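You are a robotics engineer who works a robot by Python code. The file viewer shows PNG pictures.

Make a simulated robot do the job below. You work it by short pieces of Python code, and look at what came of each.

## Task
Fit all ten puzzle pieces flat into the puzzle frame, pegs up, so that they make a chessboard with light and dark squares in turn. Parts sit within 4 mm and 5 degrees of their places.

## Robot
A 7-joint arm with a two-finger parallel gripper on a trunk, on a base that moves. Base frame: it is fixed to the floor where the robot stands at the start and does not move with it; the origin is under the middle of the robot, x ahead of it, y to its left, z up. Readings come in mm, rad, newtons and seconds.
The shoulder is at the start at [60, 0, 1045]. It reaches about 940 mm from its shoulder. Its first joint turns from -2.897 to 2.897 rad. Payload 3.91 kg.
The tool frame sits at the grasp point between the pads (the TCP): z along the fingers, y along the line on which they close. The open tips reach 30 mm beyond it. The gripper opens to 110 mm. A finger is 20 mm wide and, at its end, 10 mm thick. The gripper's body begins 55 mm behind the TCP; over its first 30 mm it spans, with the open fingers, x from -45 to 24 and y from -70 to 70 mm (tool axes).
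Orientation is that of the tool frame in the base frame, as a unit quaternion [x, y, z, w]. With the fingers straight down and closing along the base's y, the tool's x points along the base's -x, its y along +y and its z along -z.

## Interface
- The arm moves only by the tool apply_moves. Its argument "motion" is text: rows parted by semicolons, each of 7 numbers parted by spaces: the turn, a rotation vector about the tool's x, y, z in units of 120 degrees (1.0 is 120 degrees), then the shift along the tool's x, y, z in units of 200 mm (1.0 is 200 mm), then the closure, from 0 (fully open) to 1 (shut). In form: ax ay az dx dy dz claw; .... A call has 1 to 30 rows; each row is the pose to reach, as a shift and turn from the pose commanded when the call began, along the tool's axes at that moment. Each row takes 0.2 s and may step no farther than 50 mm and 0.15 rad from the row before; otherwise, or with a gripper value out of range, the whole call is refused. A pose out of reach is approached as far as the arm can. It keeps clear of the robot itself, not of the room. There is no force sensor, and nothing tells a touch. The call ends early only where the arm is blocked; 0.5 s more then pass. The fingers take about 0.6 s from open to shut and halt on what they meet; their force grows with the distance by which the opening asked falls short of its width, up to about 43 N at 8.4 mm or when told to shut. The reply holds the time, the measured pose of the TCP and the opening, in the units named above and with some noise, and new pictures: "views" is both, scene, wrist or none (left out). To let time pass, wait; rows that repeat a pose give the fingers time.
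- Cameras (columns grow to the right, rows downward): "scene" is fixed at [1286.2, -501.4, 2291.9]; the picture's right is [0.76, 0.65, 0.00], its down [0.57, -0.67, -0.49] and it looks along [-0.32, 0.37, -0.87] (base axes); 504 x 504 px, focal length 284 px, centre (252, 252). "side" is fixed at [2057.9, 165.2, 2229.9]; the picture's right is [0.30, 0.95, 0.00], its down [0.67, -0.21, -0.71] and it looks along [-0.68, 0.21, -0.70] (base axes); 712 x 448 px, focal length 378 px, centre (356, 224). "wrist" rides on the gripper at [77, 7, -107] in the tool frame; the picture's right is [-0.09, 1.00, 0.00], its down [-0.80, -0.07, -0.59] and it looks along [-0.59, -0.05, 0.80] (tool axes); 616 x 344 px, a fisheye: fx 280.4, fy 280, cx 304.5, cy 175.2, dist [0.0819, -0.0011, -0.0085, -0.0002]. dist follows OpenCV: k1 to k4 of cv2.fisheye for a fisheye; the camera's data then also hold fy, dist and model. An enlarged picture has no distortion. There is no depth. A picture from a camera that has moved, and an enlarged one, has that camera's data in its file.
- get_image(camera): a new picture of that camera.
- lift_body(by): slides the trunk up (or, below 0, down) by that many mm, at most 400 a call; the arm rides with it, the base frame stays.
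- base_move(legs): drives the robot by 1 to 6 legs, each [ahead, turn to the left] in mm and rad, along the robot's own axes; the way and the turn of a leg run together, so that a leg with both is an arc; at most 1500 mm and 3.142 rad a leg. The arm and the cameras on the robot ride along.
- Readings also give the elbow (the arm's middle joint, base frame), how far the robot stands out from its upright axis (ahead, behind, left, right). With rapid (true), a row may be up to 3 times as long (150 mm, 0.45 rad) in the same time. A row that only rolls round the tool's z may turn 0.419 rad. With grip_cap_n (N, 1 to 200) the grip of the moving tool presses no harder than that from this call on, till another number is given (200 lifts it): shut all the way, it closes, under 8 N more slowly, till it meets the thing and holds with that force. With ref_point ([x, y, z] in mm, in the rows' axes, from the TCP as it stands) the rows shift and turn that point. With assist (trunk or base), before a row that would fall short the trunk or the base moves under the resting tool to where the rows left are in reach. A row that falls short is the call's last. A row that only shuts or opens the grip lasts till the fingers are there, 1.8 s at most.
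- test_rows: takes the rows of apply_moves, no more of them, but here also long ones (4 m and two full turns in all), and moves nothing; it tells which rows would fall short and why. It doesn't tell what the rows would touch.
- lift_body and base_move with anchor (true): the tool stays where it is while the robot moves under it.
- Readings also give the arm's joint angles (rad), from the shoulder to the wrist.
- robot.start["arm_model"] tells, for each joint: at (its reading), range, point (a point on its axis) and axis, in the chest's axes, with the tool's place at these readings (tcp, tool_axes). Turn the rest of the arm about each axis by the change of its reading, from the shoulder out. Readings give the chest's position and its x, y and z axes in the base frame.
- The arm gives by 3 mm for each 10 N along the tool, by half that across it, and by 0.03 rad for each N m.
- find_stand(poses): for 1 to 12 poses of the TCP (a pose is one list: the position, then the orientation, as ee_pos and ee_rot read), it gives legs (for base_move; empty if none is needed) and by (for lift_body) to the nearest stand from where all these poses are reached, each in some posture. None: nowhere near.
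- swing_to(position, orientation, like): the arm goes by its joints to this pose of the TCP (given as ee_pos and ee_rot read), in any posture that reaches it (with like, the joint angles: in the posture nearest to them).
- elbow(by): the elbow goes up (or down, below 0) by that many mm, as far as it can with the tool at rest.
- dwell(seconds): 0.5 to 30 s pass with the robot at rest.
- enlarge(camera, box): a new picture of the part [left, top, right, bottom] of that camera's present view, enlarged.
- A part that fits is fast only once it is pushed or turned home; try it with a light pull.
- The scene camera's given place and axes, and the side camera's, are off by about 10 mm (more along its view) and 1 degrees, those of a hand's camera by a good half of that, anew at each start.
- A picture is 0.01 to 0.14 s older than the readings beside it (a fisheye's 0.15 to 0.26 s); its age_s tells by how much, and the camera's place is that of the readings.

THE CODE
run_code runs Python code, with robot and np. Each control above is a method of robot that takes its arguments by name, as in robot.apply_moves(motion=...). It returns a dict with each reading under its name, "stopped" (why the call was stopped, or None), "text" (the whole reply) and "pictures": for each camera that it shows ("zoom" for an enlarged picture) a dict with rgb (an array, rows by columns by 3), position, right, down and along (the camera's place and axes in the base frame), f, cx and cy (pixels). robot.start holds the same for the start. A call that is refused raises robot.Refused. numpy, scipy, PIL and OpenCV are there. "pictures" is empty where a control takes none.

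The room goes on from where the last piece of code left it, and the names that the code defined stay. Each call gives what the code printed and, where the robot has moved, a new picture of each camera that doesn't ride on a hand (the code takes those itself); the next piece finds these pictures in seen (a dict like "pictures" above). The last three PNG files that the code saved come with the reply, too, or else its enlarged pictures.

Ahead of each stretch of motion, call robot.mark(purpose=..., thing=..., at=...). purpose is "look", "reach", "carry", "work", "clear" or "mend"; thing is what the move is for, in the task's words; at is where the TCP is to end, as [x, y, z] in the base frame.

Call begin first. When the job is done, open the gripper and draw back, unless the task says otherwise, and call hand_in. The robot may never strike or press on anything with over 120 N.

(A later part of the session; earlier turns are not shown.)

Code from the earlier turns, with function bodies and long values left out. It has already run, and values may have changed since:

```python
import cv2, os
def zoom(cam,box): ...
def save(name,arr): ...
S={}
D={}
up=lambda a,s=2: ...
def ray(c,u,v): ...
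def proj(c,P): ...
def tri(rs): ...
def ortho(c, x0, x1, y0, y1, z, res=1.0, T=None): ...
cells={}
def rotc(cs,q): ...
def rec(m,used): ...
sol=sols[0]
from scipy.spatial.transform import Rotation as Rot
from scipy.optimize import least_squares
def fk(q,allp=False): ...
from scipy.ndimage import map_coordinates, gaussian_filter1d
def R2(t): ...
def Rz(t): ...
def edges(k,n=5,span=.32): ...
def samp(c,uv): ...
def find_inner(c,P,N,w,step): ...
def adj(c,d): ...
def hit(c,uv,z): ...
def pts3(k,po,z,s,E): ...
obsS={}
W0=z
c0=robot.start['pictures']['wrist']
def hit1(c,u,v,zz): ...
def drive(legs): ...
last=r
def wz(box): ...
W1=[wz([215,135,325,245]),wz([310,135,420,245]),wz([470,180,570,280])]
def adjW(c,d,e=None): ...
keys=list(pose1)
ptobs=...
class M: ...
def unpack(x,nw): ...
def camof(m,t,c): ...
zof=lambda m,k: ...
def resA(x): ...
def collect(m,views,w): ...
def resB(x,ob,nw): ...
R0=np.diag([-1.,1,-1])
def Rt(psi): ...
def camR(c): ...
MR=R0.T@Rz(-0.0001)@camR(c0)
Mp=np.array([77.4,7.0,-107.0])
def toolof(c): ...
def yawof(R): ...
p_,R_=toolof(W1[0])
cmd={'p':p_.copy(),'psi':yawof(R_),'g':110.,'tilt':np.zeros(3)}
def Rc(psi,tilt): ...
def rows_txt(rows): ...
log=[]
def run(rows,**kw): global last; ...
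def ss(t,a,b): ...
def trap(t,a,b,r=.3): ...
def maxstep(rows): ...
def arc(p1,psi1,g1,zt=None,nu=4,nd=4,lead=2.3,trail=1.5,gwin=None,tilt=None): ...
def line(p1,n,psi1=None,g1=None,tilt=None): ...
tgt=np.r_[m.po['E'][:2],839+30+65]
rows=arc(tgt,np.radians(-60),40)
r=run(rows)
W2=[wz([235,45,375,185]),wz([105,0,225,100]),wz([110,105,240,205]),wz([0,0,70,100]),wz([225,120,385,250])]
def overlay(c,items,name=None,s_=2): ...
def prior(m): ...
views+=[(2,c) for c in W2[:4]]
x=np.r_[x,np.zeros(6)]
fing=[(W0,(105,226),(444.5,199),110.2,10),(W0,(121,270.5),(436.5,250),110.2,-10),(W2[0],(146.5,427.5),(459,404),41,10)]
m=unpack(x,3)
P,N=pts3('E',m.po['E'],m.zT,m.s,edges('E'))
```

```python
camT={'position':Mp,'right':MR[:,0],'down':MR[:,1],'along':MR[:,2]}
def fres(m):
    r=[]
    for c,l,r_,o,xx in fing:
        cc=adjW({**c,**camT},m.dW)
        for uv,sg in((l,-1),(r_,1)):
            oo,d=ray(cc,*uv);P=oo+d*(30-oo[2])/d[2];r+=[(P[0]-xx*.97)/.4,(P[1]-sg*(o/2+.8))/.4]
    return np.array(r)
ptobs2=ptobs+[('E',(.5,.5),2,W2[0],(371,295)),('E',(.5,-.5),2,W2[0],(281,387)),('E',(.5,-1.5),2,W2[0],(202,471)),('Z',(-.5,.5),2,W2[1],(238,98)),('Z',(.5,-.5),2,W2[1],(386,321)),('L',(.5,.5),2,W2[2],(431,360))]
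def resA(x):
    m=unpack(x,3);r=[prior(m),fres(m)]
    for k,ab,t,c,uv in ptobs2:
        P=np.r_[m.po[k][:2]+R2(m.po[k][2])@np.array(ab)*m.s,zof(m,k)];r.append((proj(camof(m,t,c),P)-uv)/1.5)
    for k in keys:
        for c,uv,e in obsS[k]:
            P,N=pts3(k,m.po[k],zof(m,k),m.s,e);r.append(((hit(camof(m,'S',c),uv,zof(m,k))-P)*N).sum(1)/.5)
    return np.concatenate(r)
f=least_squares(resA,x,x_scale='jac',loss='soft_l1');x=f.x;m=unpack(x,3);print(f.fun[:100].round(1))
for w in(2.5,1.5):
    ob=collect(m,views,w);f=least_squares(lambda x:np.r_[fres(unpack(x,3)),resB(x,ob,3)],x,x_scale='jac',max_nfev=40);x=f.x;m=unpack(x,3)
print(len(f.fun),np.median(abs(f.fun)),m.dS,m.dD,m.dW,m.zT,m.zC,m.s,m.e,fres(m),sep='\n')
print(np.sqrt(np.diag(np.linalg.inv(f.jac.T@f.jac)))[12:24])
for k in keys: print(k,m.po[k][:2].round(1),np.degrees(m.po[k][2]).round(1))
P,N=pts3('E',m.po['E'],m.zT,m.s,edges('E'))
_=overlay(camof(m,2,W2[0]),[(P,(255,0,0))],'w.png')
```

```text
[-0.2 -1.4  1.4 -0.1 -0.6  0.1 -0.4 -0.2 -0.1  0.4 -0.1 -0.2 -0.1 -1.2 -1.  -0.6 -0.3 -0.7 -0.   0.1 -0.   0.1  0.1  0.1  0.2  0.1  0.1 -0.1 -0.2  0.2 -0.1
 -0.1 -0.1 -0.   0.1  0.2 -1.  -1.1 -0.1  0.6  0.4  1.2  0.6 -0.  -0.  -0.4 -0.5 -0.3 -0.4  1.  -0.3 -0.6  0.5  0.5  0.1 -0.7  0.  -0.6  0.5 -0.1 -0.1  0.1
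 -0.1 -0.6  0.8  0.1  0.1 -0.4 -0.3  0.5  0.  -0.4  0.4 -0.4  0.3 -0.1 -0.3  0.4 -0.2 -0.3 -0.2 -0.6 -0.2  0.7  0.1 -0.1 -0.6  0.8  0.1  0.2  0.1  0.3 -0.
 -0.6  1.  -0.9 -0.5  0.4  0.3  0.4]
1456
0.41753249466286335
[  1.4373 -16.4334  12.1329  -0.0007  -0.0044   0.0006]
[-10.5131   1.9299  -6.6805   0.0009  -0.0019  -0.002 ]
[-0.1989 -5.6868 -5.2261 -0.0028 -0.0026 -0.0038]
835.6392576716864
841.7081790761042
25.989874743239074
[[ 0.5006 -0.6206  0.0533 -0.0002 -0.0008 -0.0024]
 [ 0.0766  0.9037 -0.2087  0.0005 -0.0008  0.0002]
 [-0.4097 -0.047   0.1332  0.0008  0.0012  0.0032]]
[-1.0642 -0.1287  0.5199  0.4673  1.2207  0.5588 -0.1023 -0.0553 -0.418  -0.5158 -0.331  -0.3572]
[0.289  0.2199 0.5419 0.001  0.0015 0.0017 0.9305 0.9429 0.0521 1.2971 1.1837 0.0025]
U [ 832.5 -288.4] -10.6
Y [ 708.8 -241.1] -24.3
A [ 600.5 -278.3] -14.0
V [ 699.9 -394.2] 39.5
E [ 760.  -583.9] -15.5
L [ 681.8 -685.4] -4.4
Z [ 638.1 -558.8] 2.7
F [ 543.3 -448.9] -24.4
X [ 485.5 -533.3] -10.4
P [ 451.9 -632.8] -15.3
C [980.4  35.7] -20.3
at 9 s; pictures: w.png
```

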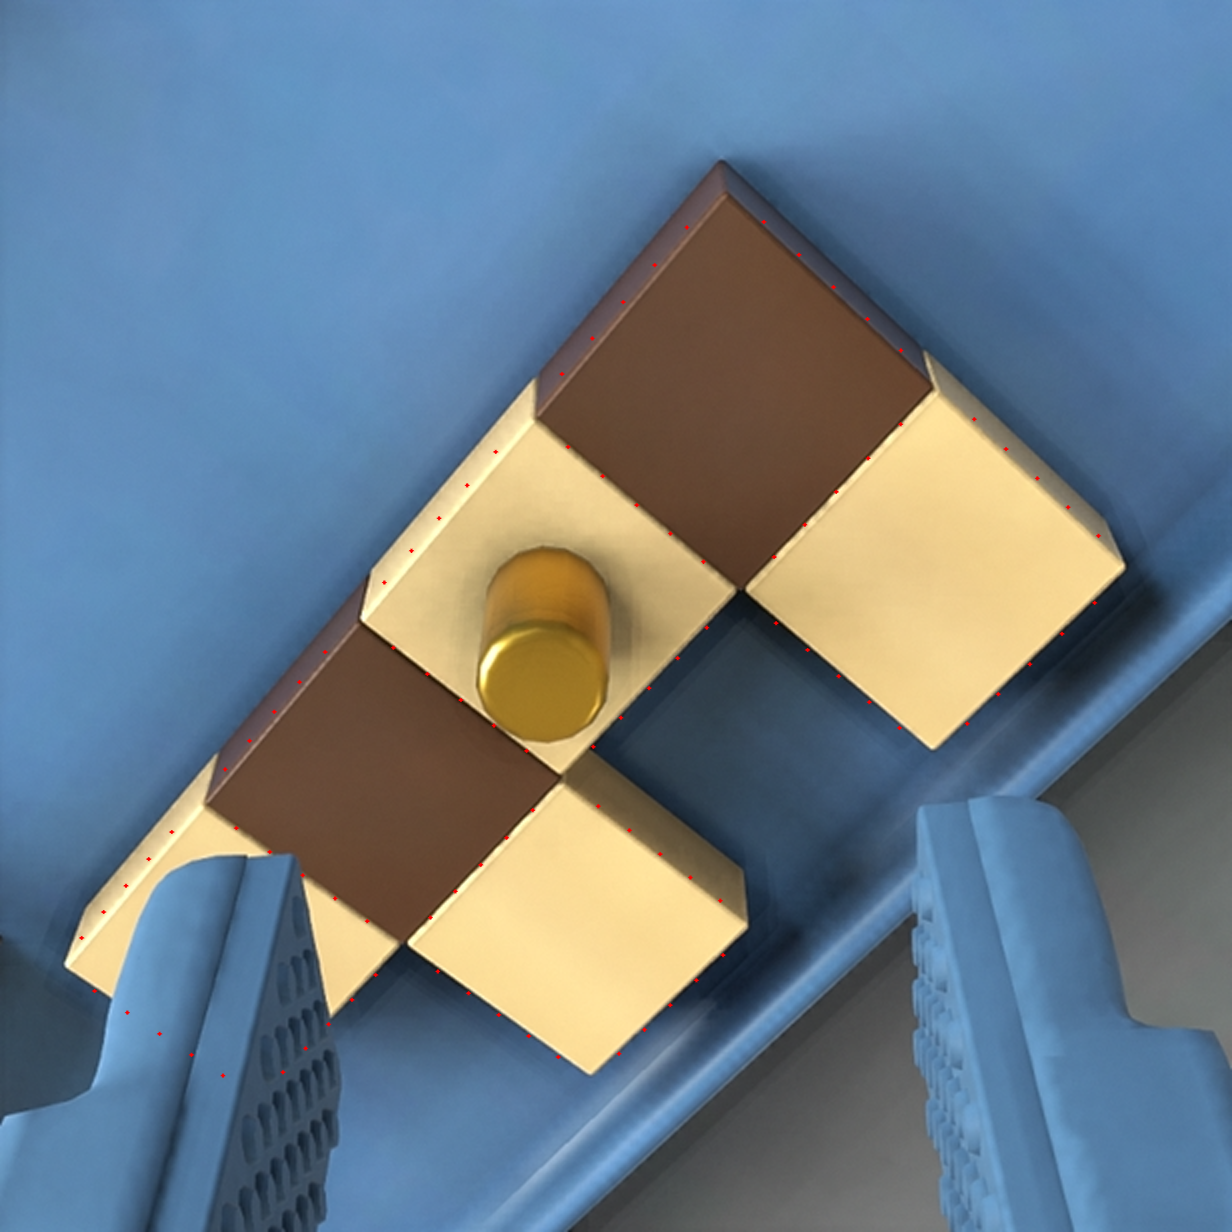

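```python
def find_edge(c,P,N,w,step=None,sig=1.2,feat=None):
    """strongest colour edge along N through P; returns offset (mm), strength"""
    px=np.linalg.norm(proj(c,P+N*.5)-proj(c,P-N*.5),axis=1)
    ts=np.linspace(-w,w,int(max(21,min(161,2*w*np.median(px)*2+1))));st=ts[1]-ts[0]
    I=samp(c,proj(c,P[:,None]+ts[None,:,None]*N[:,None]))
    if feat is not None: I=feat(I)[...,None]
    ok=~np.isnan(I).any((1,2));I=np.nan_to_num(I)
    g=np.linalg.norm(gaussian_filter1d(I,max(1,sig/np.median(px)/st),axis=1,order=1,mode='nearest'),axis=2)/st
    i=g.argmax(1);ok&=(i>1)&(i<len(ts)-2);i=np.clip(i,1,len(ts)-2);r=np.arange(len(P))
    a,b,d=g[r,i-1],g[r,i],g[r,i+1];t=ts[i]+st*.5*(a-d)/(a-2*b+d-1e-9)
    return t,b/px,ok
RB=lambda I:(I[...,0]-I[...,2])/(I[...,0]+I[...,2]+10)*200
for k,c in(('E',W2[0]),('Z',W2[1]),('L',W2[2])):
    cc=camof(m,2,c);E=edges(k);E=E[E[:,4]==0];P,N=pts3(k,m.po[k],m.zT,26,E)
    V=cc['position']-P;sl=(V*N).sum(1)/V[:,2]
    far=sl<-.02
    t,g,ok=find_edge(cc,P[far],N[far],1.6);print(k,'far',np.median(t[ok].reshape(-1)),t[:len(t)//5*5].reshape(-1,5).mean(1).round(2))
    near=sl>.1;Pb=P[near]-[0,0,10];t,g,ok=find_edge(cc,Pb,N[near],2.5,feat=RB)
    print('  near (h=10)',np.c_[sl[near],t][2::5].round(2).tolist())
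cc=camof(m,2,W2[0])
print('peg base',hit(cc,np.array([[485,608],[609,608],[548,546]])/2,m.zT)-np.r_[m.po['E'][:2],0])
for k,c,uv in(('E',W2[0],(543/2,684/2)),('L',W2[2],(327,420)),('Z',W2[1],(261,224))):
    o,d=ray(camof(m,2,c),*uv);q=np.r_[m.po[k][:2],0];t=(q-o)[:2]@d[:2]/(d[:2]@d[:2]);print(k,'peg top',(o+t*d-q-[0,0,m.zT]).round(2))
# frame
fp={'in nearR':((203,413),(530,220)),'in nearL':((583,230),(1041,244)),'in farL':((802,574),(916,678)),'in farR':((404,781),(356,651)),'out nearR':((157,402),(503,188)),'out nearL':((597,192),(1090,216)),'out farL':((848,589),(945,717)),'out farR':((391,831),(298,683)),'floor nearR':((210,418),(534,238))}
for k,(a,b) in fp.items():
    p,e=tri([ray(camof(m,'S',S['f']),a[0]/2,a[1]/2),ray(camof(m,'D',D['f']),b[0]/2,b[1]/2)]);print(k,(R2(-m.po['C'][2])@(p[:2]-m.po['C'][:2])+91).round(1),p[2].round(1),np.round(e[0],1))
```

```text
E far -0.4021876265267325 [-0.41 -0.4  -0.39 -0.45 -0.35 -0.67  0.18]
  near (h=10) [[0.16, -0.06], [0.41, 0.41], [0.19, -0.21], [0.16, -1.89], [0.19, -0.06], [0.19, -0.19], [0.19, -0.03]]
Z far -0.3266271550702358 [-0.2  -0.95 -0.33 -1.52 -1.52 -1.52 -1.02 -0.3 ]
  near (h=10) [[0.26, 0.25], [0.2, -0.24], [0.2, -0.14], [0.39, 0.46], [0.52, -2.42], [0.52, 0.78]]
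L far -0.20532634383379933 [-0.11 -0.57 -0.01 -0.28 -0.39 -0.14 -0.68 -0.2 ]
  near (h=10) [[0.72, 0.66], [0.85, 0.82], [0.85, 0.53], [0.85, 0.78]]
peg base [[ -5.1567  -2.7789 835.6393]
 [  5.4732   2.3067 835.6393]
 [ -2.2974   5.3973 835.6393]]
E peg top [ 0.19  0.07 17.18]
L peg top [ 0.06 -0.01 16.89]
Z peg top [ 0.01 -0.02 17.77]
in nearR [-105.9 -100.7] 840.7 0.2
in nearL [-104.1  106.5] 840.1 0.2
in farL [102.6 105. ] 838.3 0.0
in farR [ 100.8 -104.2] 838.2 0.0
out nearR [-122.3 -117. ] 840.1 0.5
out nearL [-119.1  123.1] 840.5 0.4
out farL [119.3 119.6] 838.7 0.2
out farR [ 118.2 -120.1] 840.2 1.0
floor nearR [-103.2  -98.9] 834.8 1.3
at 9 s; pictures: none, as the robot has not moved
```

```python
cT=adjW(camT,m.dW);MRt=camR(cT);Mpt=np.array(cT['position']);print(Mpt)
def tool_from_cam(cc):
    R=camR(cc)@MRt.T;return np.array(cc['position'])-R@Mpt,R
pv,Rv=tool_from_cam(camof(m,2,W2[0]));off=pv-cmd['p'];print(pv,off,Rot.from_matrix(Rv@Rt(cmd['psi']).T).as_rotvec())
zT=m.zT;PO={k:m.po[k].copy() for k in keys};mBA=m
def shut(rows,n=2): return rows+[(rows[-1][0],rows[-1][1],0.,rows[-1][3])]*n
goal=np.r_[PO['E'][:2],zT+30+2.5]-off
robot.mark(purpose='reach',thing='puzzle piece (E shape), by its peg',at=[float(v) for v in goal])
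r=run(shut(line(goal,6,g1=26),1))
W3=[wz([205,35,415,245])]
save('w.png',up(W3[0]['rgb']));save('w2.png',up(r['pictures']['wrist']['rgb']))
```

```text
[  85.0685    7.4753 -107.8125]
[ 765.0352 -577.9223  933.0557] [ 0.7344  3.3953 -0.9443] [-0.0004  0.003   0.0058]
t 10.7 rows 7 stopped None ee [760.0, -584.4, 868.9] cam-cmd [-0.05  2.83 -1.19] rot [0.0016 0.003  0.0022] grip 10.5 q [0.33, 1.129, -0.482, 0.929, 0.469, 1.176, 0.096] chest z 1045.5
at 11 s; pictures: scene, side, w.png, w2.png
```

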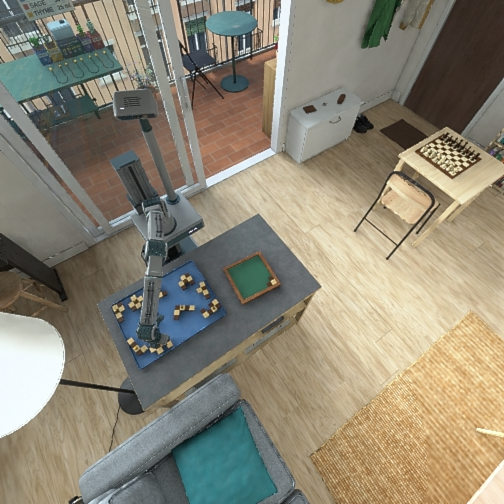

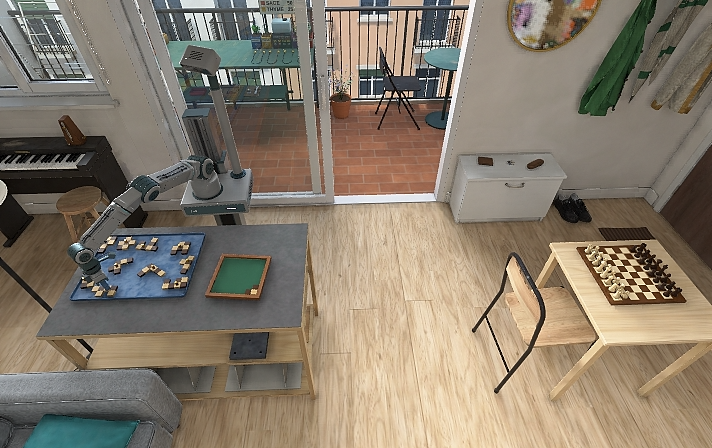

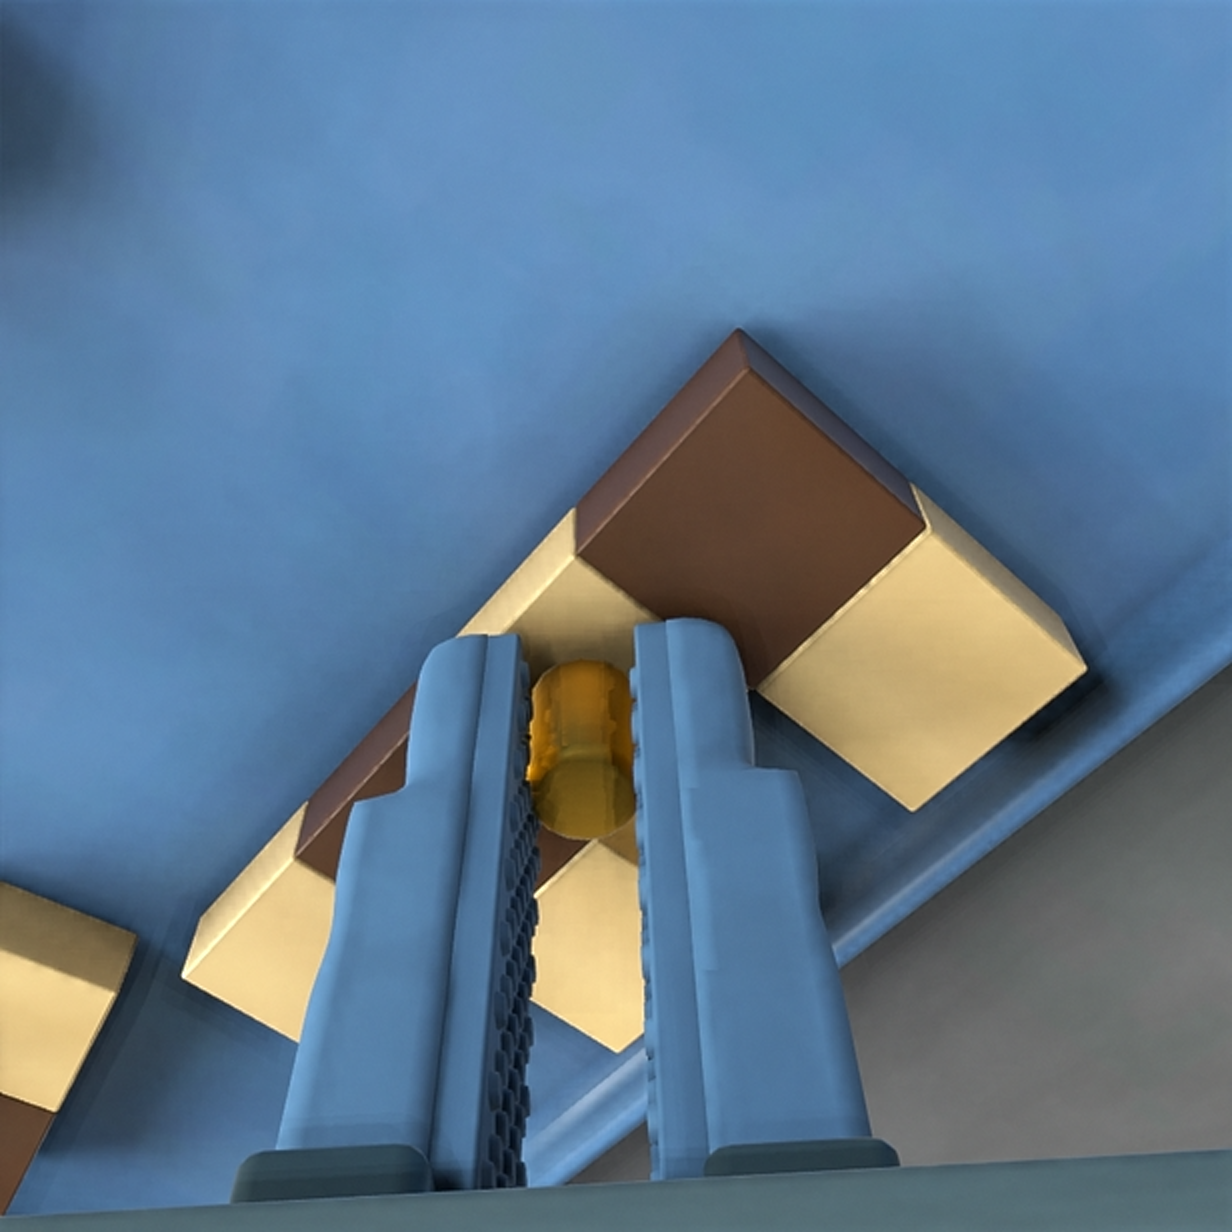

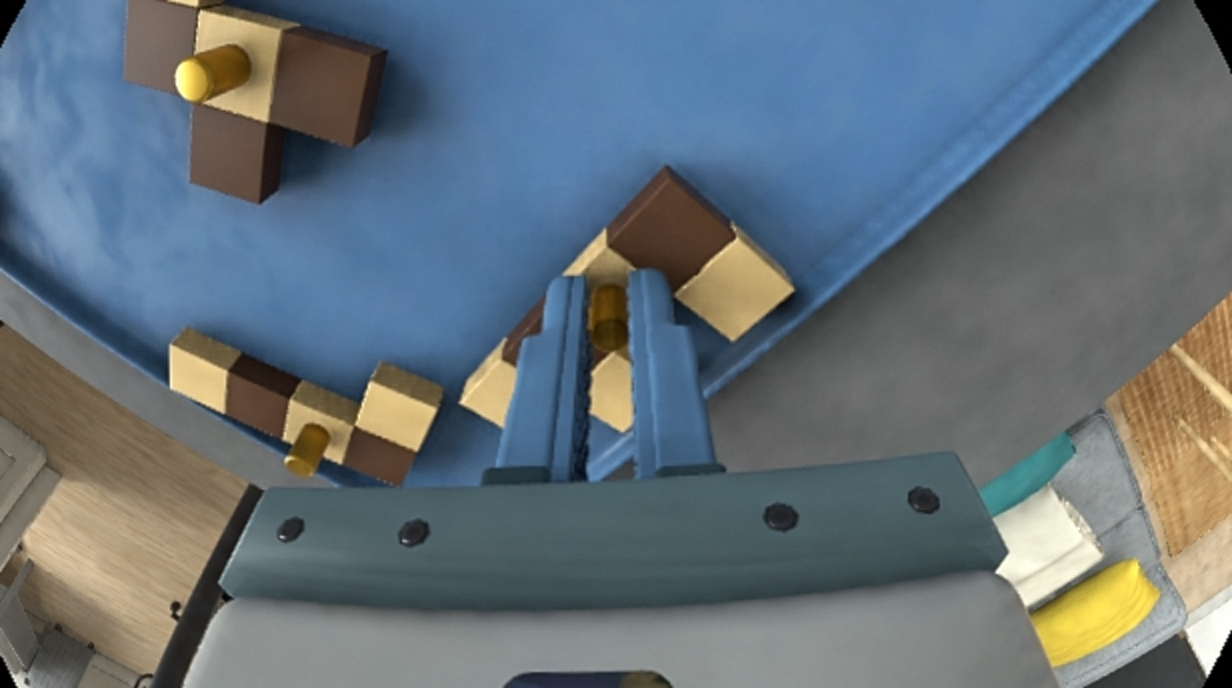

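```python
src=r'''
GEO=dict(g=.35,h=11.6,b=.3,fa=104.4,fb=120.,ft=-1.0,ff=-11.6,fz=-17.6)
def piece_model(k):
    g,h=GEO['g'],GEO['h'];cs={(a,b):l for a,b,l in cells[k]};Ed=[];Bx=[]
    for (a,b),l in cs.items():
        lo=np.array([a*26-13.,b*26-13.,-h]);hi=np.array([a*26+13.,b*26+13.,0])
        for da,db in[(1,0),(-1,0),(0,1),(0,-1)]:
            inner=(a+da,b+db) in cs;ax=0 if da else 1
            if not inner:
                if da+db>0: hi[ax]-=g
                else: lo[ax]+=g
            if inner and not l: continue
            for t in np.linspace(-10,10,9):
                o=13-(0 if inner else g);p=[a*26+da*o-db*t,b*26+db*o+da*t]
                Ed.append(p+[0,da,db,0 if inner else 1,l])
                if not inner: Ed.append(p+[-h,da,db,2,l])
        Bx.append((lo,hi))
    pegs=[] if k=='C' else [(np.array([-6.,-3,0]),np.array([6.,3,17.8])),(np.array([-3.,-6,0]),np.array([3.,6,17.8])),(np.array([-4.8,-4.8,0]),np.array([4.8,4.8,17.8]))]
    return np.array(Ed,float),Bx,pegs
def frame_model():
    a,b,ft,ff,fz=[GEO[q] for q in('fa','fb','ft','ff','fz')];Ed=[]
    for da,db in[(1,0),(-1,0),(0,1),(0,-1)]:
        for t in np.linspace(-99,99,34):
            Ed.append([da*a-db*t,db*a+da*t,ft,-da,-db,1,2]);Ed.append([da*a-db*t,db*a+da*t,ff,-da,-db,2,2])
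        for t in np.linspace(-115,115,39):
            Ed.append([da*b-db*t,db*b+da*t,ft,da,db,1,3]);Ed.append([da*b-db*t,db*b+da*t,fz,da,db,2,3])
    Bx=[(np.array(l,float),np.array(u,float)) for l,u in[((a,-b,fz),(b,b,ft)),((-b,-b,fz),(-a,b,ft)),((-b,a,fz),(b,b,ft)),((-b,-b,fz),(b,-a,ft))]]
    return np.array(Ed,float),Bx,[]
def build():
    global MOD
    MOD={k:piece_model(k) for k in cells};MOD['fr']=frame_model()
def hand_boxes(w):
    B=[((-46,-71,-90),(25.5,71,-54))]
    for lo,hi in[((-10.5,w/2-.5,8),(10.5,w/2+12,30.5)),((-11,w/2-.5,-56),(11,w/2+16.5,10)),((-13,w/2+2,-56),(13,w/2+20,-38))]:
        B+=[(lo,hi),((lo[0],-hi[1],lo[2]),(hi[0],-lo[1],hi[2]))]
    return [(np.array(a,float),np.array(b,float)) for a,b in B]
def blocked(o,P,T,boxes,grow):
    R,t=T;o=R.T@(o-t);D=(P-t)@R-o;D=np.where(abs(D)<1e-9,1e-9,D);out=np.zeros(len(P),bool)
    for lo,hi in boxes:
        a=(lo-grow-o)/D;b=(hi+grow-o)/D;t0=np.minimum(a,b).max(1);t1=np.maximum(a,b).min(1)
        out|=(t0<t1)&(t0<1)&(t1>0)
    return out
def T4(x,y,th,z): return (Rz(th),np.array([x,y,z],float))
def Tm(A,B): return (A[0]@B[0],A[0]@B[1]+A[1])
def Ti(A): return (A[0].T,-A[0].T@A[1])
def Td(T,d): return (Rot.from_rotvec(d[3:]).as_matrix()@T[0],T[1]+d[:3])
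def setcam(c,T):
    if '_f' not in c: c['_f']=c['rgb'].astype(np.float32)
    c2=dict(c);c2['position']=T[1];c2['right'],c2['down'],c2['along']=T[0].T;return c2
def vis_edges(k,objs,o,hand=None,w=1.,creases=False):
    E=MOD[k][0];R,t=objs[k];P=E[:,:3]@R.T+t;N=np.c_[E[:,3:5],np.zeros(len(E))]@R.T;Z=R[:,2];Tg=np.cross(Z,N)
    V=o-P;V/=np.linalg.norm(V,axis=1)[:,None];sl=(V*N).sum(1)/(V@Z);ty=E[:,5].copy()
    Nv=np.cross(Tg,V);Nv/=np.linalg.norm(Nv,axis=1)[:,None]
    ty[(ty==1)&(sl>0)]=3
    keep=(ty==0)|((ty==1)&(sl<-.02))|((ty==2)&(sl>.12))|((ty==3)&(sl>.25)&creases)
    # rounded edges: silhouette lies a little inside
    cor=GEO['b']*(abs((Nv*N).sum(1))+abs(Nv@Z)-1)*((ty==1)|((ty==2)&(E[:,6]!=2)))
    Q=P+V*.6
    for j,Tj in objs.items():
        if np.linalg.norm(Tj[1]-t)>330: continue
        keep&=~blocked(o,Q,Tj,MOD[j][1],-.15)
        if MOD[j][2]: keep&=~blocked(o,Q,Tj,MOD[j][2],w+.3)
        if j!=k:
            keep&=~blocked(o,P+V*(w*2+2.5),Tj,MOD[j][1],min(w,1.))
            if j in objs:   # dark or frame silhouette right beside another body: unsure
                keep&=~((ty!=0)&(E[:,6]!=1)&blocked(o,P+Nv*(w+.7)-V*3.,Tj,MOD[j][1],0))
                keep&=~((ty==2)&blocked(o,P+Nv*(w+.7)-V*1.,Tj,MOD[j][1],0))
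    if hand is not None: keep&=~blocked(o,Q,hand[0],hand_boxes(hand[1]),w*.7+.3)
    P=P-Nv*cor[:,None]
    return P[keep],Nv[keep],Tg[keep],ty[keep],E[keep,6]
def observe(k,objs,tiles,Tc,hand=None,w=1.,creases=False,ming=4):
    P,Nv,Tg,ty,col=vis_edges(k,objs,Tc[1],hand,w,creases);R,t=objs[k];out=[];todo=np.ones(len(P),bool)
    for c in sorted(tiles,key=lambda c:-c['f']):
        if not todo.any(): break
        cc=setcam(c,Tc);uv=proj(cc,P);H,W_=c['rgb'].shape[:2]
        ins=todo&(uv[:,0]>8)&(uv[:,0]<W_-8)&(uv[:,1]>8)&(uv[:,1]<H-8)&((P-Tc[1])@Tc[0][:,2]>10)
        if not ins.any(): continue
        tt,g,ok=find_edge(cc,P[ins],Nv[ins],w);ok&=g>ming;idx=np.where(ins)[0][ok];todo[idx]=False
        D=(P[idx]+Nv[idx]*tt[ok,None]-Tc[1])@Tc[0];dist=np.linalg.norm(D,axis=1)
        out.append(np.c_[(P[idx]-t)@R,Tg[idx]@R,D/dist[:,None],ty[idx],col[idx],dist/c['f'],tt[ok]])
    return np.vstack(out) if out else np.zeros((0,13))
def eres(ob,To,Tc):
    P=ob[:,:3]@To[0].T+To[1]-Tc[1];n=np.cross(ob[:,3:6]@To[0].T,ob[:,6:9]@Tc[0].T);n/=np.linalg.norm(n,axis=1)[:,None]
    return (P*n).sum(1)
def rob(ob,To,Tc,sc=1.):
    d=eres(ob,To,Tc)/(sc*np.hypot(.08,.2*ob[:,11]));return np.sign(d)*np.sqrt(np.log1p(d*d))*.6
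def draw(c,Tc,objs,hand=None,w=.6,name=None,s_=2):
    it=[]
    for k in objs:
        P,Nv,Tg,ty,col=vis_edges(k,objs,Tc[1],hand,w);f=(P-Tc[1])@Tc[0][:,2]>10
        it+=[(P[f&(ty==0)],(255,0,0)),(P[f&(ty==1)],(0,255,0)),(P[f&(ty==2)],(255,0,255))]
    return overlay(setcam(c,Tc),it,name,s_)
build()
'''
exec(src)
TM=(MRt,Mpt)
def camT_of(c): cc=adjW(c,mBA.dW);return (camR(cc),np.array(cc['position']))
W3=[W3[0],wz([220,70,410,260]),wz([60,0,200,110]),wz([75,150,230,250])]
objs={k:T4(*PO[k],zT) for k in keys if k!='C'}
Tc=camT_of(W3[0]);hand=(Tm(Tc,Ti(TM)),10.5)
for w in(3,2,1,.6,.6):
    ob={k:observe(k,objs,W3,Tc,hand,w) for k in 'ELZ'}
    def res(d): return np.concatenate([rob(ob[k],objs[k] if k!='E' else Td(objs[k],np.r_[d[6:8],0,0,0,d[8]]),Td(Tc,d),max(1,w*2)) for k in ob]+[d[6:]/[1,1,.01]])
    f=least_squares(res,np.zeros(9),x_scale=[1,1,1,.01,.01,.01,1,1,.01]);d=f.x;Tc=Td(Tc,d);objs['E']=Td(objs['E'],np.r_[d[6:8],0,0,0,d[8]]);hand=(Tm(Tc,Ti(TM)),10.5)
print({k:len(ob[k]) for k in ob},objs['E'][1],hand[0][1],hand[0][1]-cmd['p'],Rot.from_matrix(hand[0][0]@Rt(cmd['psi']).T).as_rotvec())
for k in ob:
    e=eres(ob[k],objs[k],Tc);print(k,[(t,l,int(((ob[k][:,9]==t)&(ob[k][:,10]==l)).sum()),round(float(np.median(e[(ob[k][:,9]==t)&(ob[k][:,10]==l)])),2)) for t in(0,1,2) for l in(0,1) if((ob[k][:,9]==t)&(ob[k][:,10]==l)).any()],e.std().round(2))
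_=draw(W3[0],Tc,objs,hand,name='w.png')
```

```text
Traceback (most recent call last):
  File "code20", line 104, in <module>
    f=least_squares(res,np.zeros(9),x_scale=[1,1,1,.01,.01,.01,1,1,.01]);d=f.x;Tc=Td(Tc,d);objs['E']=Td(objs['E'],np.r_[d[6:8],0,0,0,d[8]]);hand=(Tm(Tc,Ti(TM)),10.5)
  File "code20", line 103, in res
    def res(d): return np.concatenate([rob(ob[k],objs[k] if k!='E' else Td(objs[k],np.r_[d[6:8],0,0,0,d[8]]),Td(Tc,d),max(1,w*2)) for k in ob]+[d[6:]/[1,1,.01]])
                                                                                                             ~~^^^^^^
ValueError: Expected `rot_vec` to have shape (3,) or (N, 3), got (6,)
at 11 s; pictures: 048_zoom.png, 049_zoom.png, 050_zoom.png
```

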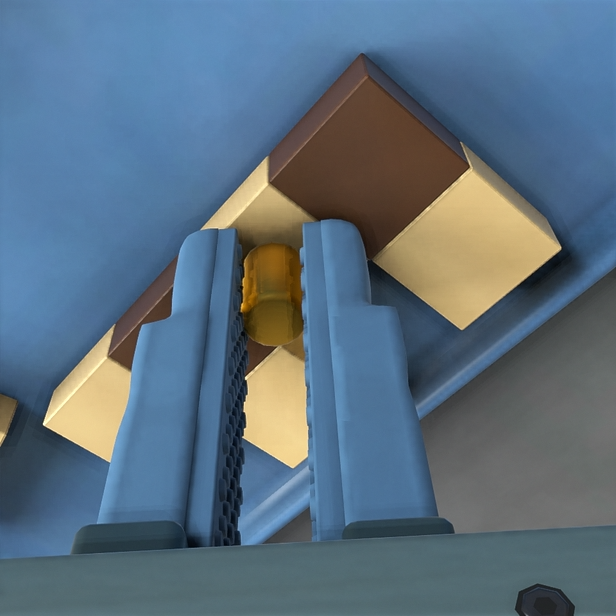

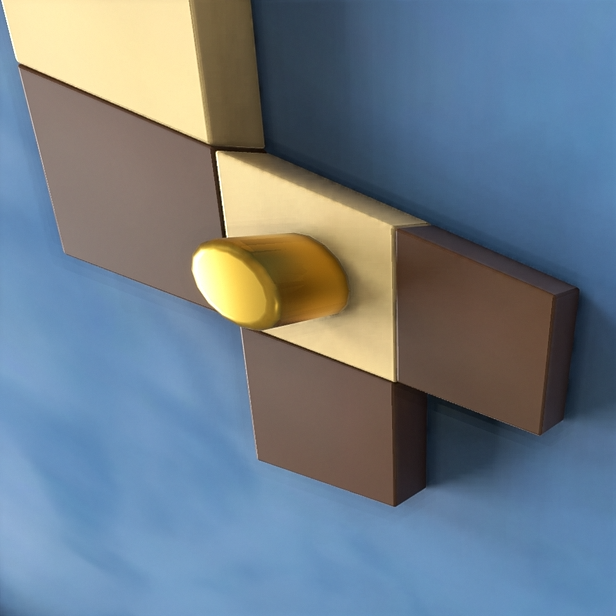

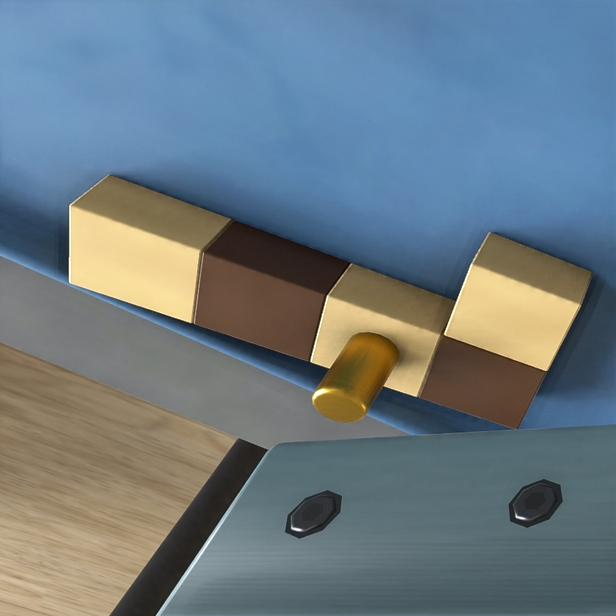

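```python
def Td(T,d): return (Rot.from_rotvec(d[3:6]).as_matrix()@T[0],T[1]+d[:3])
def stats(ob,To,Tc):
    e=eres(ob,To,Tc);return [(t,l,int(((ob[:,9]==t)&(ob[:,10]==l)).sum()),round(float(np.median(e[(ob[:,9]==t)&(ob[:,10]==l)])),2)) for t in(0,1,2,3) for l in(0,1,2,3) if((ob[:,9]==t)&(ob[:,10]==l)).any()],round(float(np.median(abs(e))),3)
for w in(3,2,1,.6,.6):
    ob={k:observe(k,objs,W3,Tc,hand,w) for k in 'ELZ'}
    def res(d): return np.concatenate([rob(ob[k],objs[k] if k!='E' else Td(objs[k],np.r_[d[6:8],0,0,0,d[8]]),Td(Tc,d),max(1,w*2)) for k in ob]+[d[6:]/[1,1,.01]])
    f=least_squares(res,np.zeros(9),x_scale=[1,1,1,.01,.01,.01,1,1,.01]);d=f.x;Tc=Td(Tc,d);objs['E']=Td(objs['E'],np.r_[d[6:8],0,0,0,d[8]]);hand=(Tm(Tc,Ti(TM)),10.5)
print({k:len(ob[k]) for k in ob},objs['E'][1],hand[0][1],hand[0][1]-cmd['p'],Rot.from_matrix(hand[0][0]@Rt(cmd['psi']).T).as_rotvec())
for k in ob: print(k,stats(ob[k],objs[k],Tc))
_=draw(W3[0],Tc,objs,hand,name='w.png')
```

```text
{'E': 80, 'L': 121, 'Z': 114} [ 758.9079 -584.3694  835.6393] [ 758.8038 -583.7695  867.312 ] [-0.4264  3.5512 -1.7716] [-0.0035  0.0028  0.0002]
E ([(0, 1, 13, 0.05), (1, 1, 22, 0.06), (2, 0, 20, 0.02), (2, 1, 25, -0.0)], 0.043)
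L ([(0, 1, 36, -0.18), (1, 0, 11, 0.17), (1, 1, 38, 0.03), (2, 0, 9, 0.13), (2, 1, 27, 0.05)], 0.113)
Z ([(0, 1, 28, -0.1), (1, 0, 43, 0.07), (1, 1, 1, 0.04), (2, 0, 26, 0.01), (2, 1, 16, -0.06)], 0.078)
at 11 s; pictures: w.png
```

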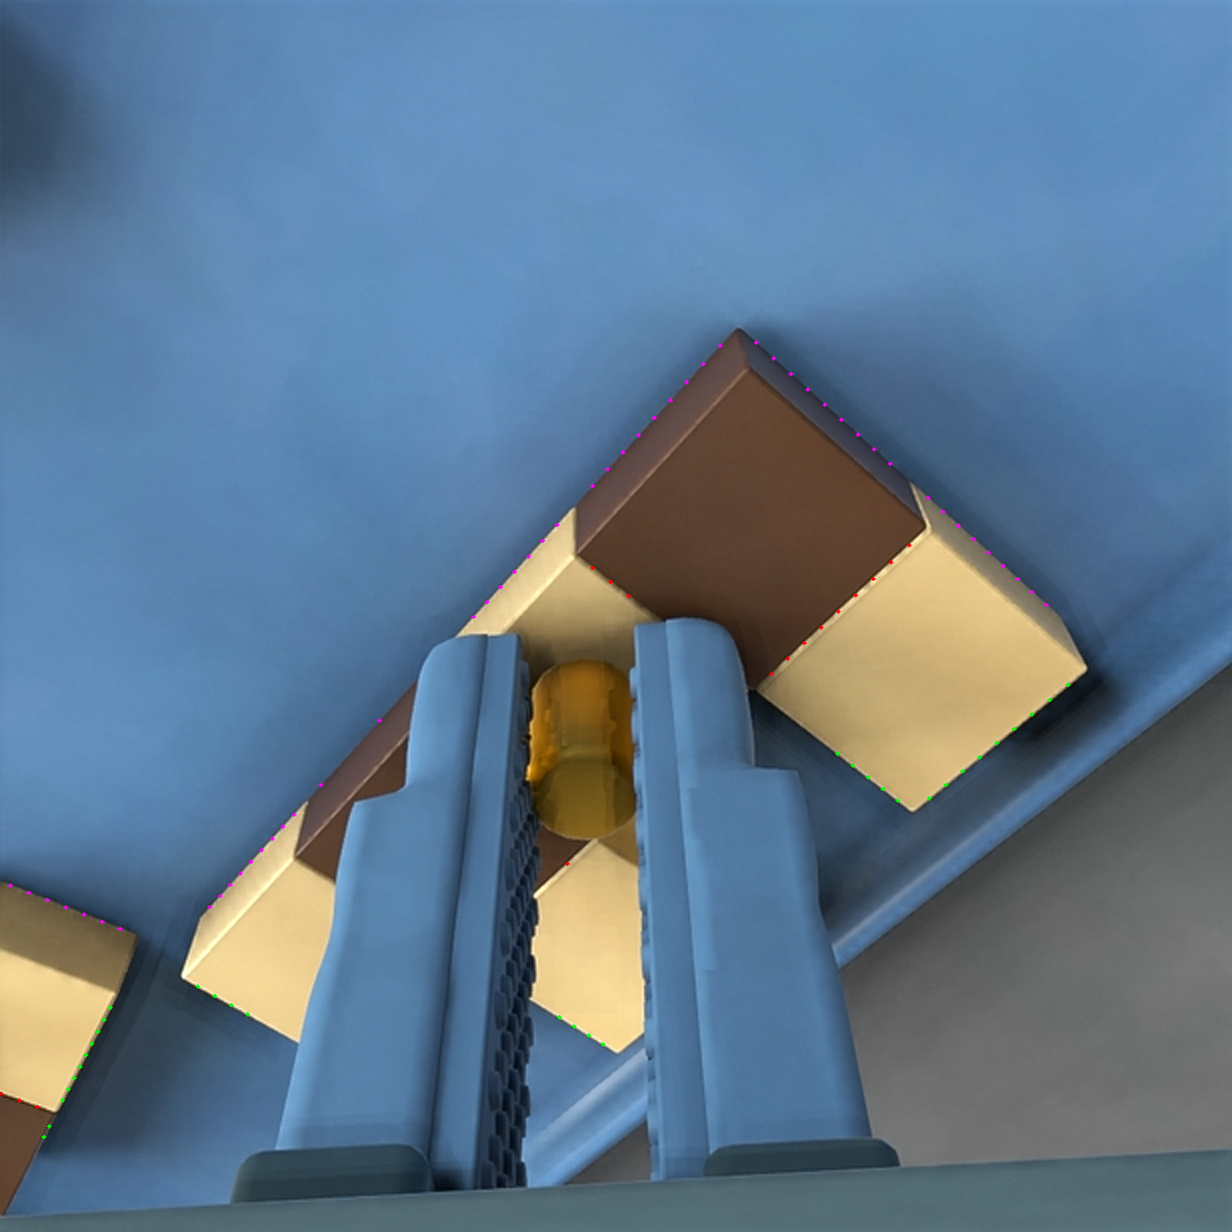

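```python
def hold(k,tiles,Tc,To,wd=10.5,others={},ws=(2,1,.6,.6),tilt_sig=.004):
    """pose of the held piece, camera fixed"""
    hand=(Tm(Tc,Ti(TM)),wd);T0=To
    for w in ws:
        ob=observe(k,{**others,k:To},tiles,Tc,hand,w)
        def res(d):
            T=Td(To,d);return np.r_[rob(ob,T,Tc,max(1,w*2)),Rot.from_matrix(T[0]@T0[0].T).as_rotvec()[:2]/tilt_sig,(T[1]-T0[1])/2]
        f=least_squares(res,np.zeros(6),x_scale=[1,1,1,.01,.01,.01]);To=Td(To,f.x)
    return To,ob,np.sqrt(np.diag(np.linalg.inv(f.jac.T@f.jac)))
inh=Tm(Ti(hand[0]),objs['E']);print('in hand',inh[1])
cS=adj(S['f'],mBA.dS);cD=adj(D['f'],mBA.dD);TS=(camR(cS),cS['position']);TD=(camR(cD),cD['position'])
zC=mBA.zC;thF=np.radians(-21.0);ctr=PO['C'][:2]+R2(PO['C'][2])@np.array([-91-1.6,-91+1.5])
B={'fr':T4(*ctr,thF,zC),'C':T4(*PO['C'],zC)}
gk=['fa','fb','ft','ff','fz']
def fr_local(ob,G0,G):
    ob=ob.copy();P=ob[:,:3];inner=ob[:,10]==2;ax=np.argmax(abs(P[:,:2])*(abs(ob[:,3:5])<.5),1);r=np.arange(len(P))
    P[r,ax]+=np.sign(P[r,ax])*np.where(inner,G['fa']-G0['fa'],G['fb']-G0['fb'])
    P[:,2]+=np.where(ob[:,9]==2,np.where(inner,G['ff']-G0['ff'],G['fz']-G0['fz']),G['ft']-G0['ft']);return ob
for w in(2.5,2,1.5,1.5):
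    obs=[(k,T,observe(k,B,[c],T,None,w,creases=(k=='fr'),ming=2)) for k in B for c,T in((S['f'],TS),(D['f'],TD))]
    def res(d):
        G={**GEO,**{q:GEO[q]+d[7+i] for i,q in enumerate(gk)}}
        Tn={'fr':Td(B['fr'],np.r_[d[0:2],d[6],0,0,d[2]]),'C':Td(B['C'],np.r_[d[3:5],d[6],0,0,d[5]])}
        return np.concatenate([rob(fr_local(o,GEO,G) if k=='fr' else o,Tn[k],T,1.5) for k,T,o in obs]+[d[6:]/3])
    f=least_squares(res,np.zeros(12),x_scale='jac');d=f.x
    B={'fr':Td(B['fr'],np.r_[d[0:2],d[6],0,0,d[2]]),'C':Td(B['C'],np.r_[d[3:5],d[6],0,0,d[5]])}
    for i,q in enumerate(gk): GEO[q]+=d[7+i]
    build()
rel=Tm(Ti(B['fr']),B['C']);print(GEO,B['fr'][1],np.degrees(np.arctan2(B['fr'][0][1,0],B['fr'][0][0,0])),rel[1],rel[0][1,0])
for k,T,o in obs: print(k,stats(o,B[k],T))
_=draw(S['f'],TS,B,name='w.png');_=draw(D['f'],TD,B,name='w2.png')
```

```text
in hand [-0.5205 -0.079  31.6742]
{'g': 0.35, 'h': 11.6, 'b': 0.3, 'fa': np.float64(104.25929972546133), 'fb': np.float64(120.12030087188441), 'ft': np.float64(-1.6023861799155414), 'ff': np.float64(-11.783479775536946), 'fz': np.float64(-19.489838903233554)} [862.8171 -16.4038 841.6712] -21.074001285038584 [90.9441 90.9569  0.    ] -0.0013084594933347696
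fr ([(1, 2, 60, 0.07), (1, 3, 78, 0.03), (2, 2, 59, 0.0), (2, 3, 78, 0.05), (3, 2, 60, 0.08), (3, 3, 39, -0.05)], 0.091)
fr ([(1, 2, 52, -0.12), (1, 3, 78, 0.01), (2, 2, 67, 0.0), (2, 3, 78, -0.03), (3, 2, 68, -0.01), (3, 3, 78, -0.01)], 0.083)
C ([(0, 1, 18, 0.1), (1, 0, 18, 0.13), (1, 1, 9, 0.03), (2, 0, 16, -0.11)], 0.108)
C ([(0, 1, 18, -0.09), (1, 0, 36, -0.03)], 0.129)
at 11 s; pictures: w.png, w2.png
```

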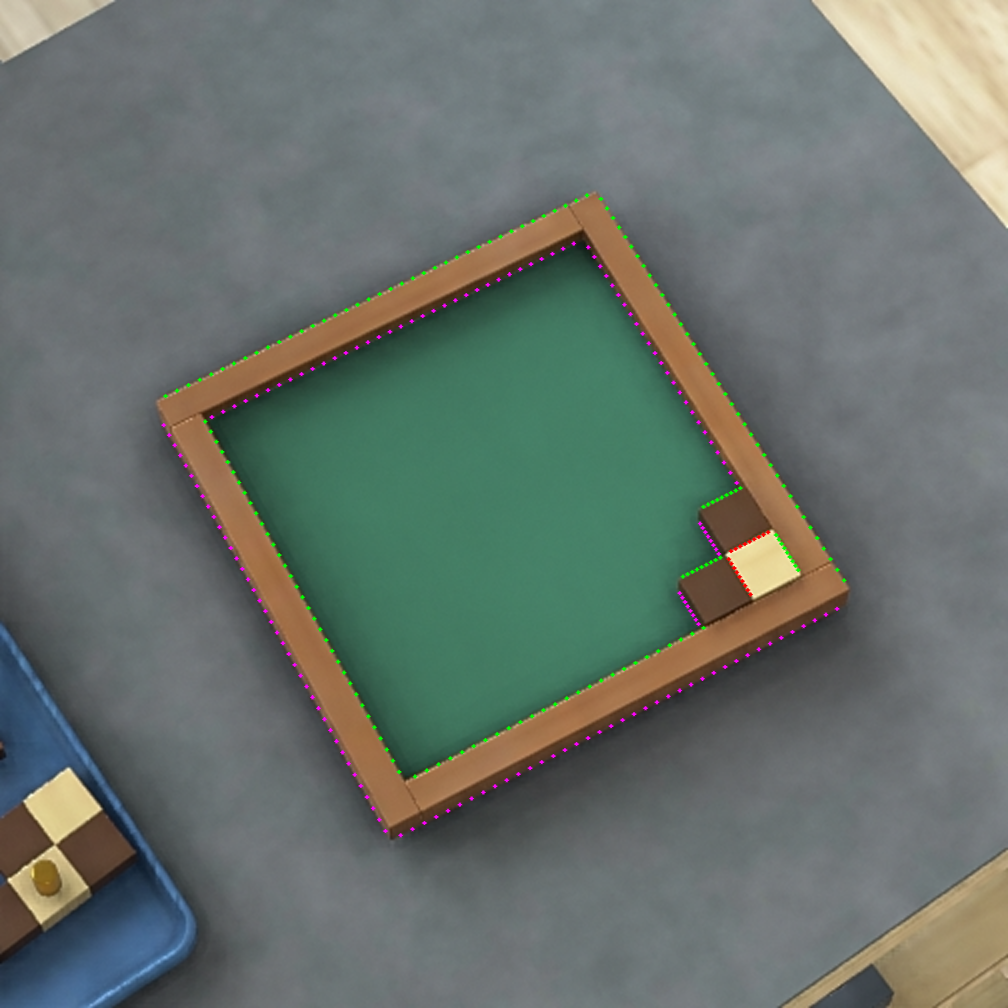

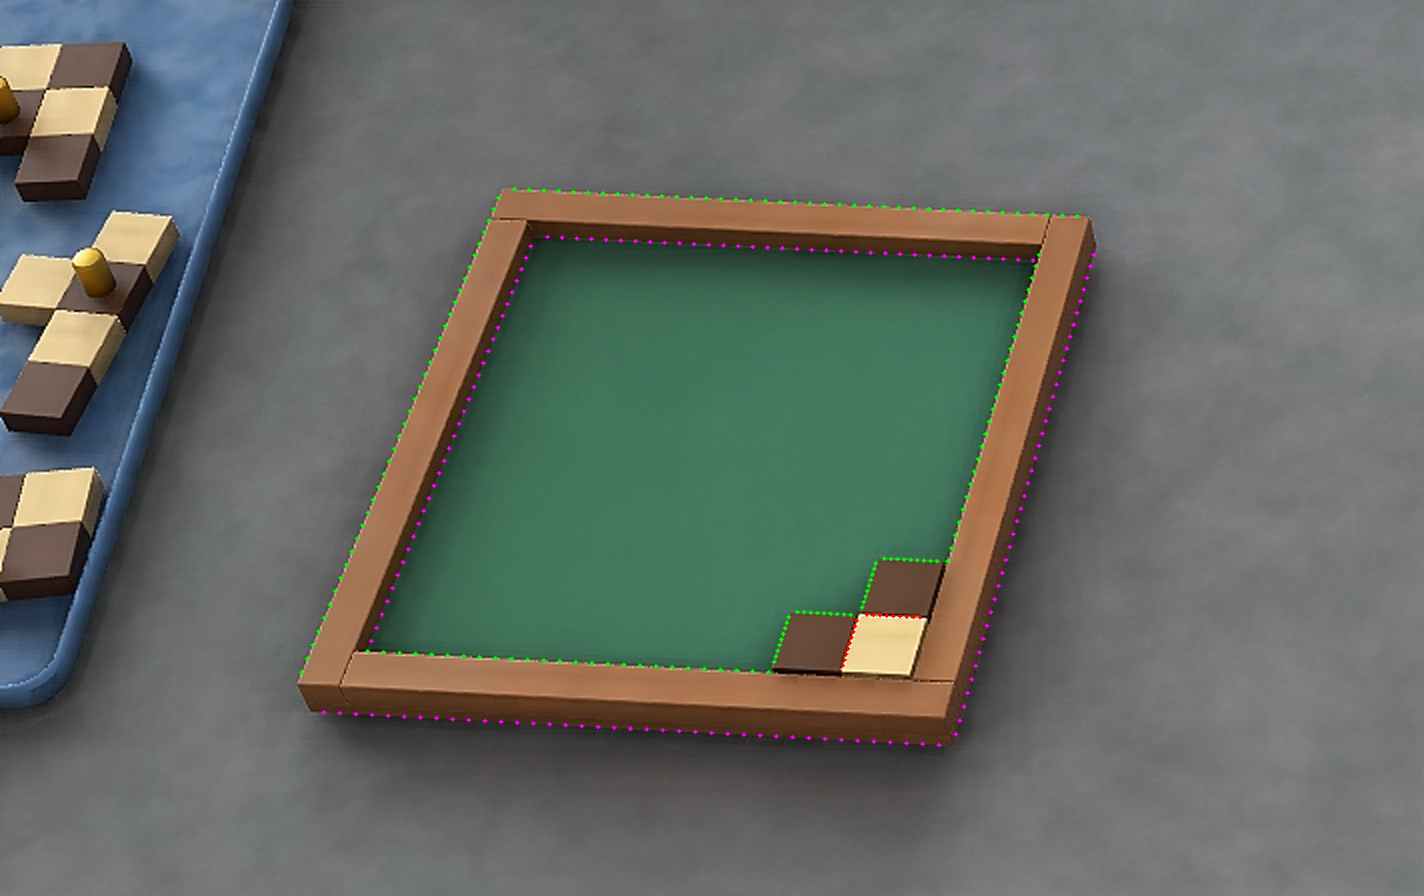

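```python
GEO.update(g=.32,h=11.9,ff=-12.,ft=-1.9,fz=-19.8,fa=104.3,fb=120.2);build()
TF=B['fr']
def nominal(k):
    q,i,j=sol[k];return T4((i-3.5)*26,(j-3.5)*26,q*np.pi/2,0)
BD={'C':T4(91,91,0,0)}      # measured poses in the frame's axes
def yaw(R): return np.arctan2(R[1,0]-R[0,1],R[0,0]+R[1,1])
wrap=lambda a:(a+np.pi)%(2*np.pi)-np.pi
def carry(k,inh,dpsi_hint,off,hz=20,yoff=0.003,zt=925):
    Tg=Tm(TF,nominal(k));Tg=(Tg[0],Tg[1]+[0,0,hz]);Tt=Tm(Tg,Ti(inh))
    psi=yawof(Tt[0])-yoff;psi=cmd['psi']+dpsi_hint+wrap(psi-cmd['psi']-dpsi_hint)
    p=Tg[1]-Rt(psi)@inh[1]-off
    rows=arc(p,psi,0.,zt=zt);t=robot.test_rows(motion=rows_txt(rows))['text'];print(len(rows),np.degrees(psi).round(1),t)
    assert t.startswith('every row')
    robot.mark(purpose='carry',thing=f'puzzle piece ({k} shape) to its place in the frame',at=[float(v) for v in p+off-[0,0,hz]])
    return run(rows)
r=carry('E',inh,np.radians(85),np.array([-1.7,3.5,-1.4]))
save('w.png',up(r['pictures']['wrist']['rgb']))
```

```text
22 24.0 every row is in reach
t 15.6 rows 22 stopped None ee [913.9, 5.8, 895.6] cam-cmd [ 0.02  2.36 -0.24] rot [-0.0031  0.0015  0.006 ] grip 10.5 q [-0.478, 1.012, -0.168, 1.007, 0.154, 1.133, -0.309] chest z 1045.2
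at 16 s; pictures: scene, side, w.png
```

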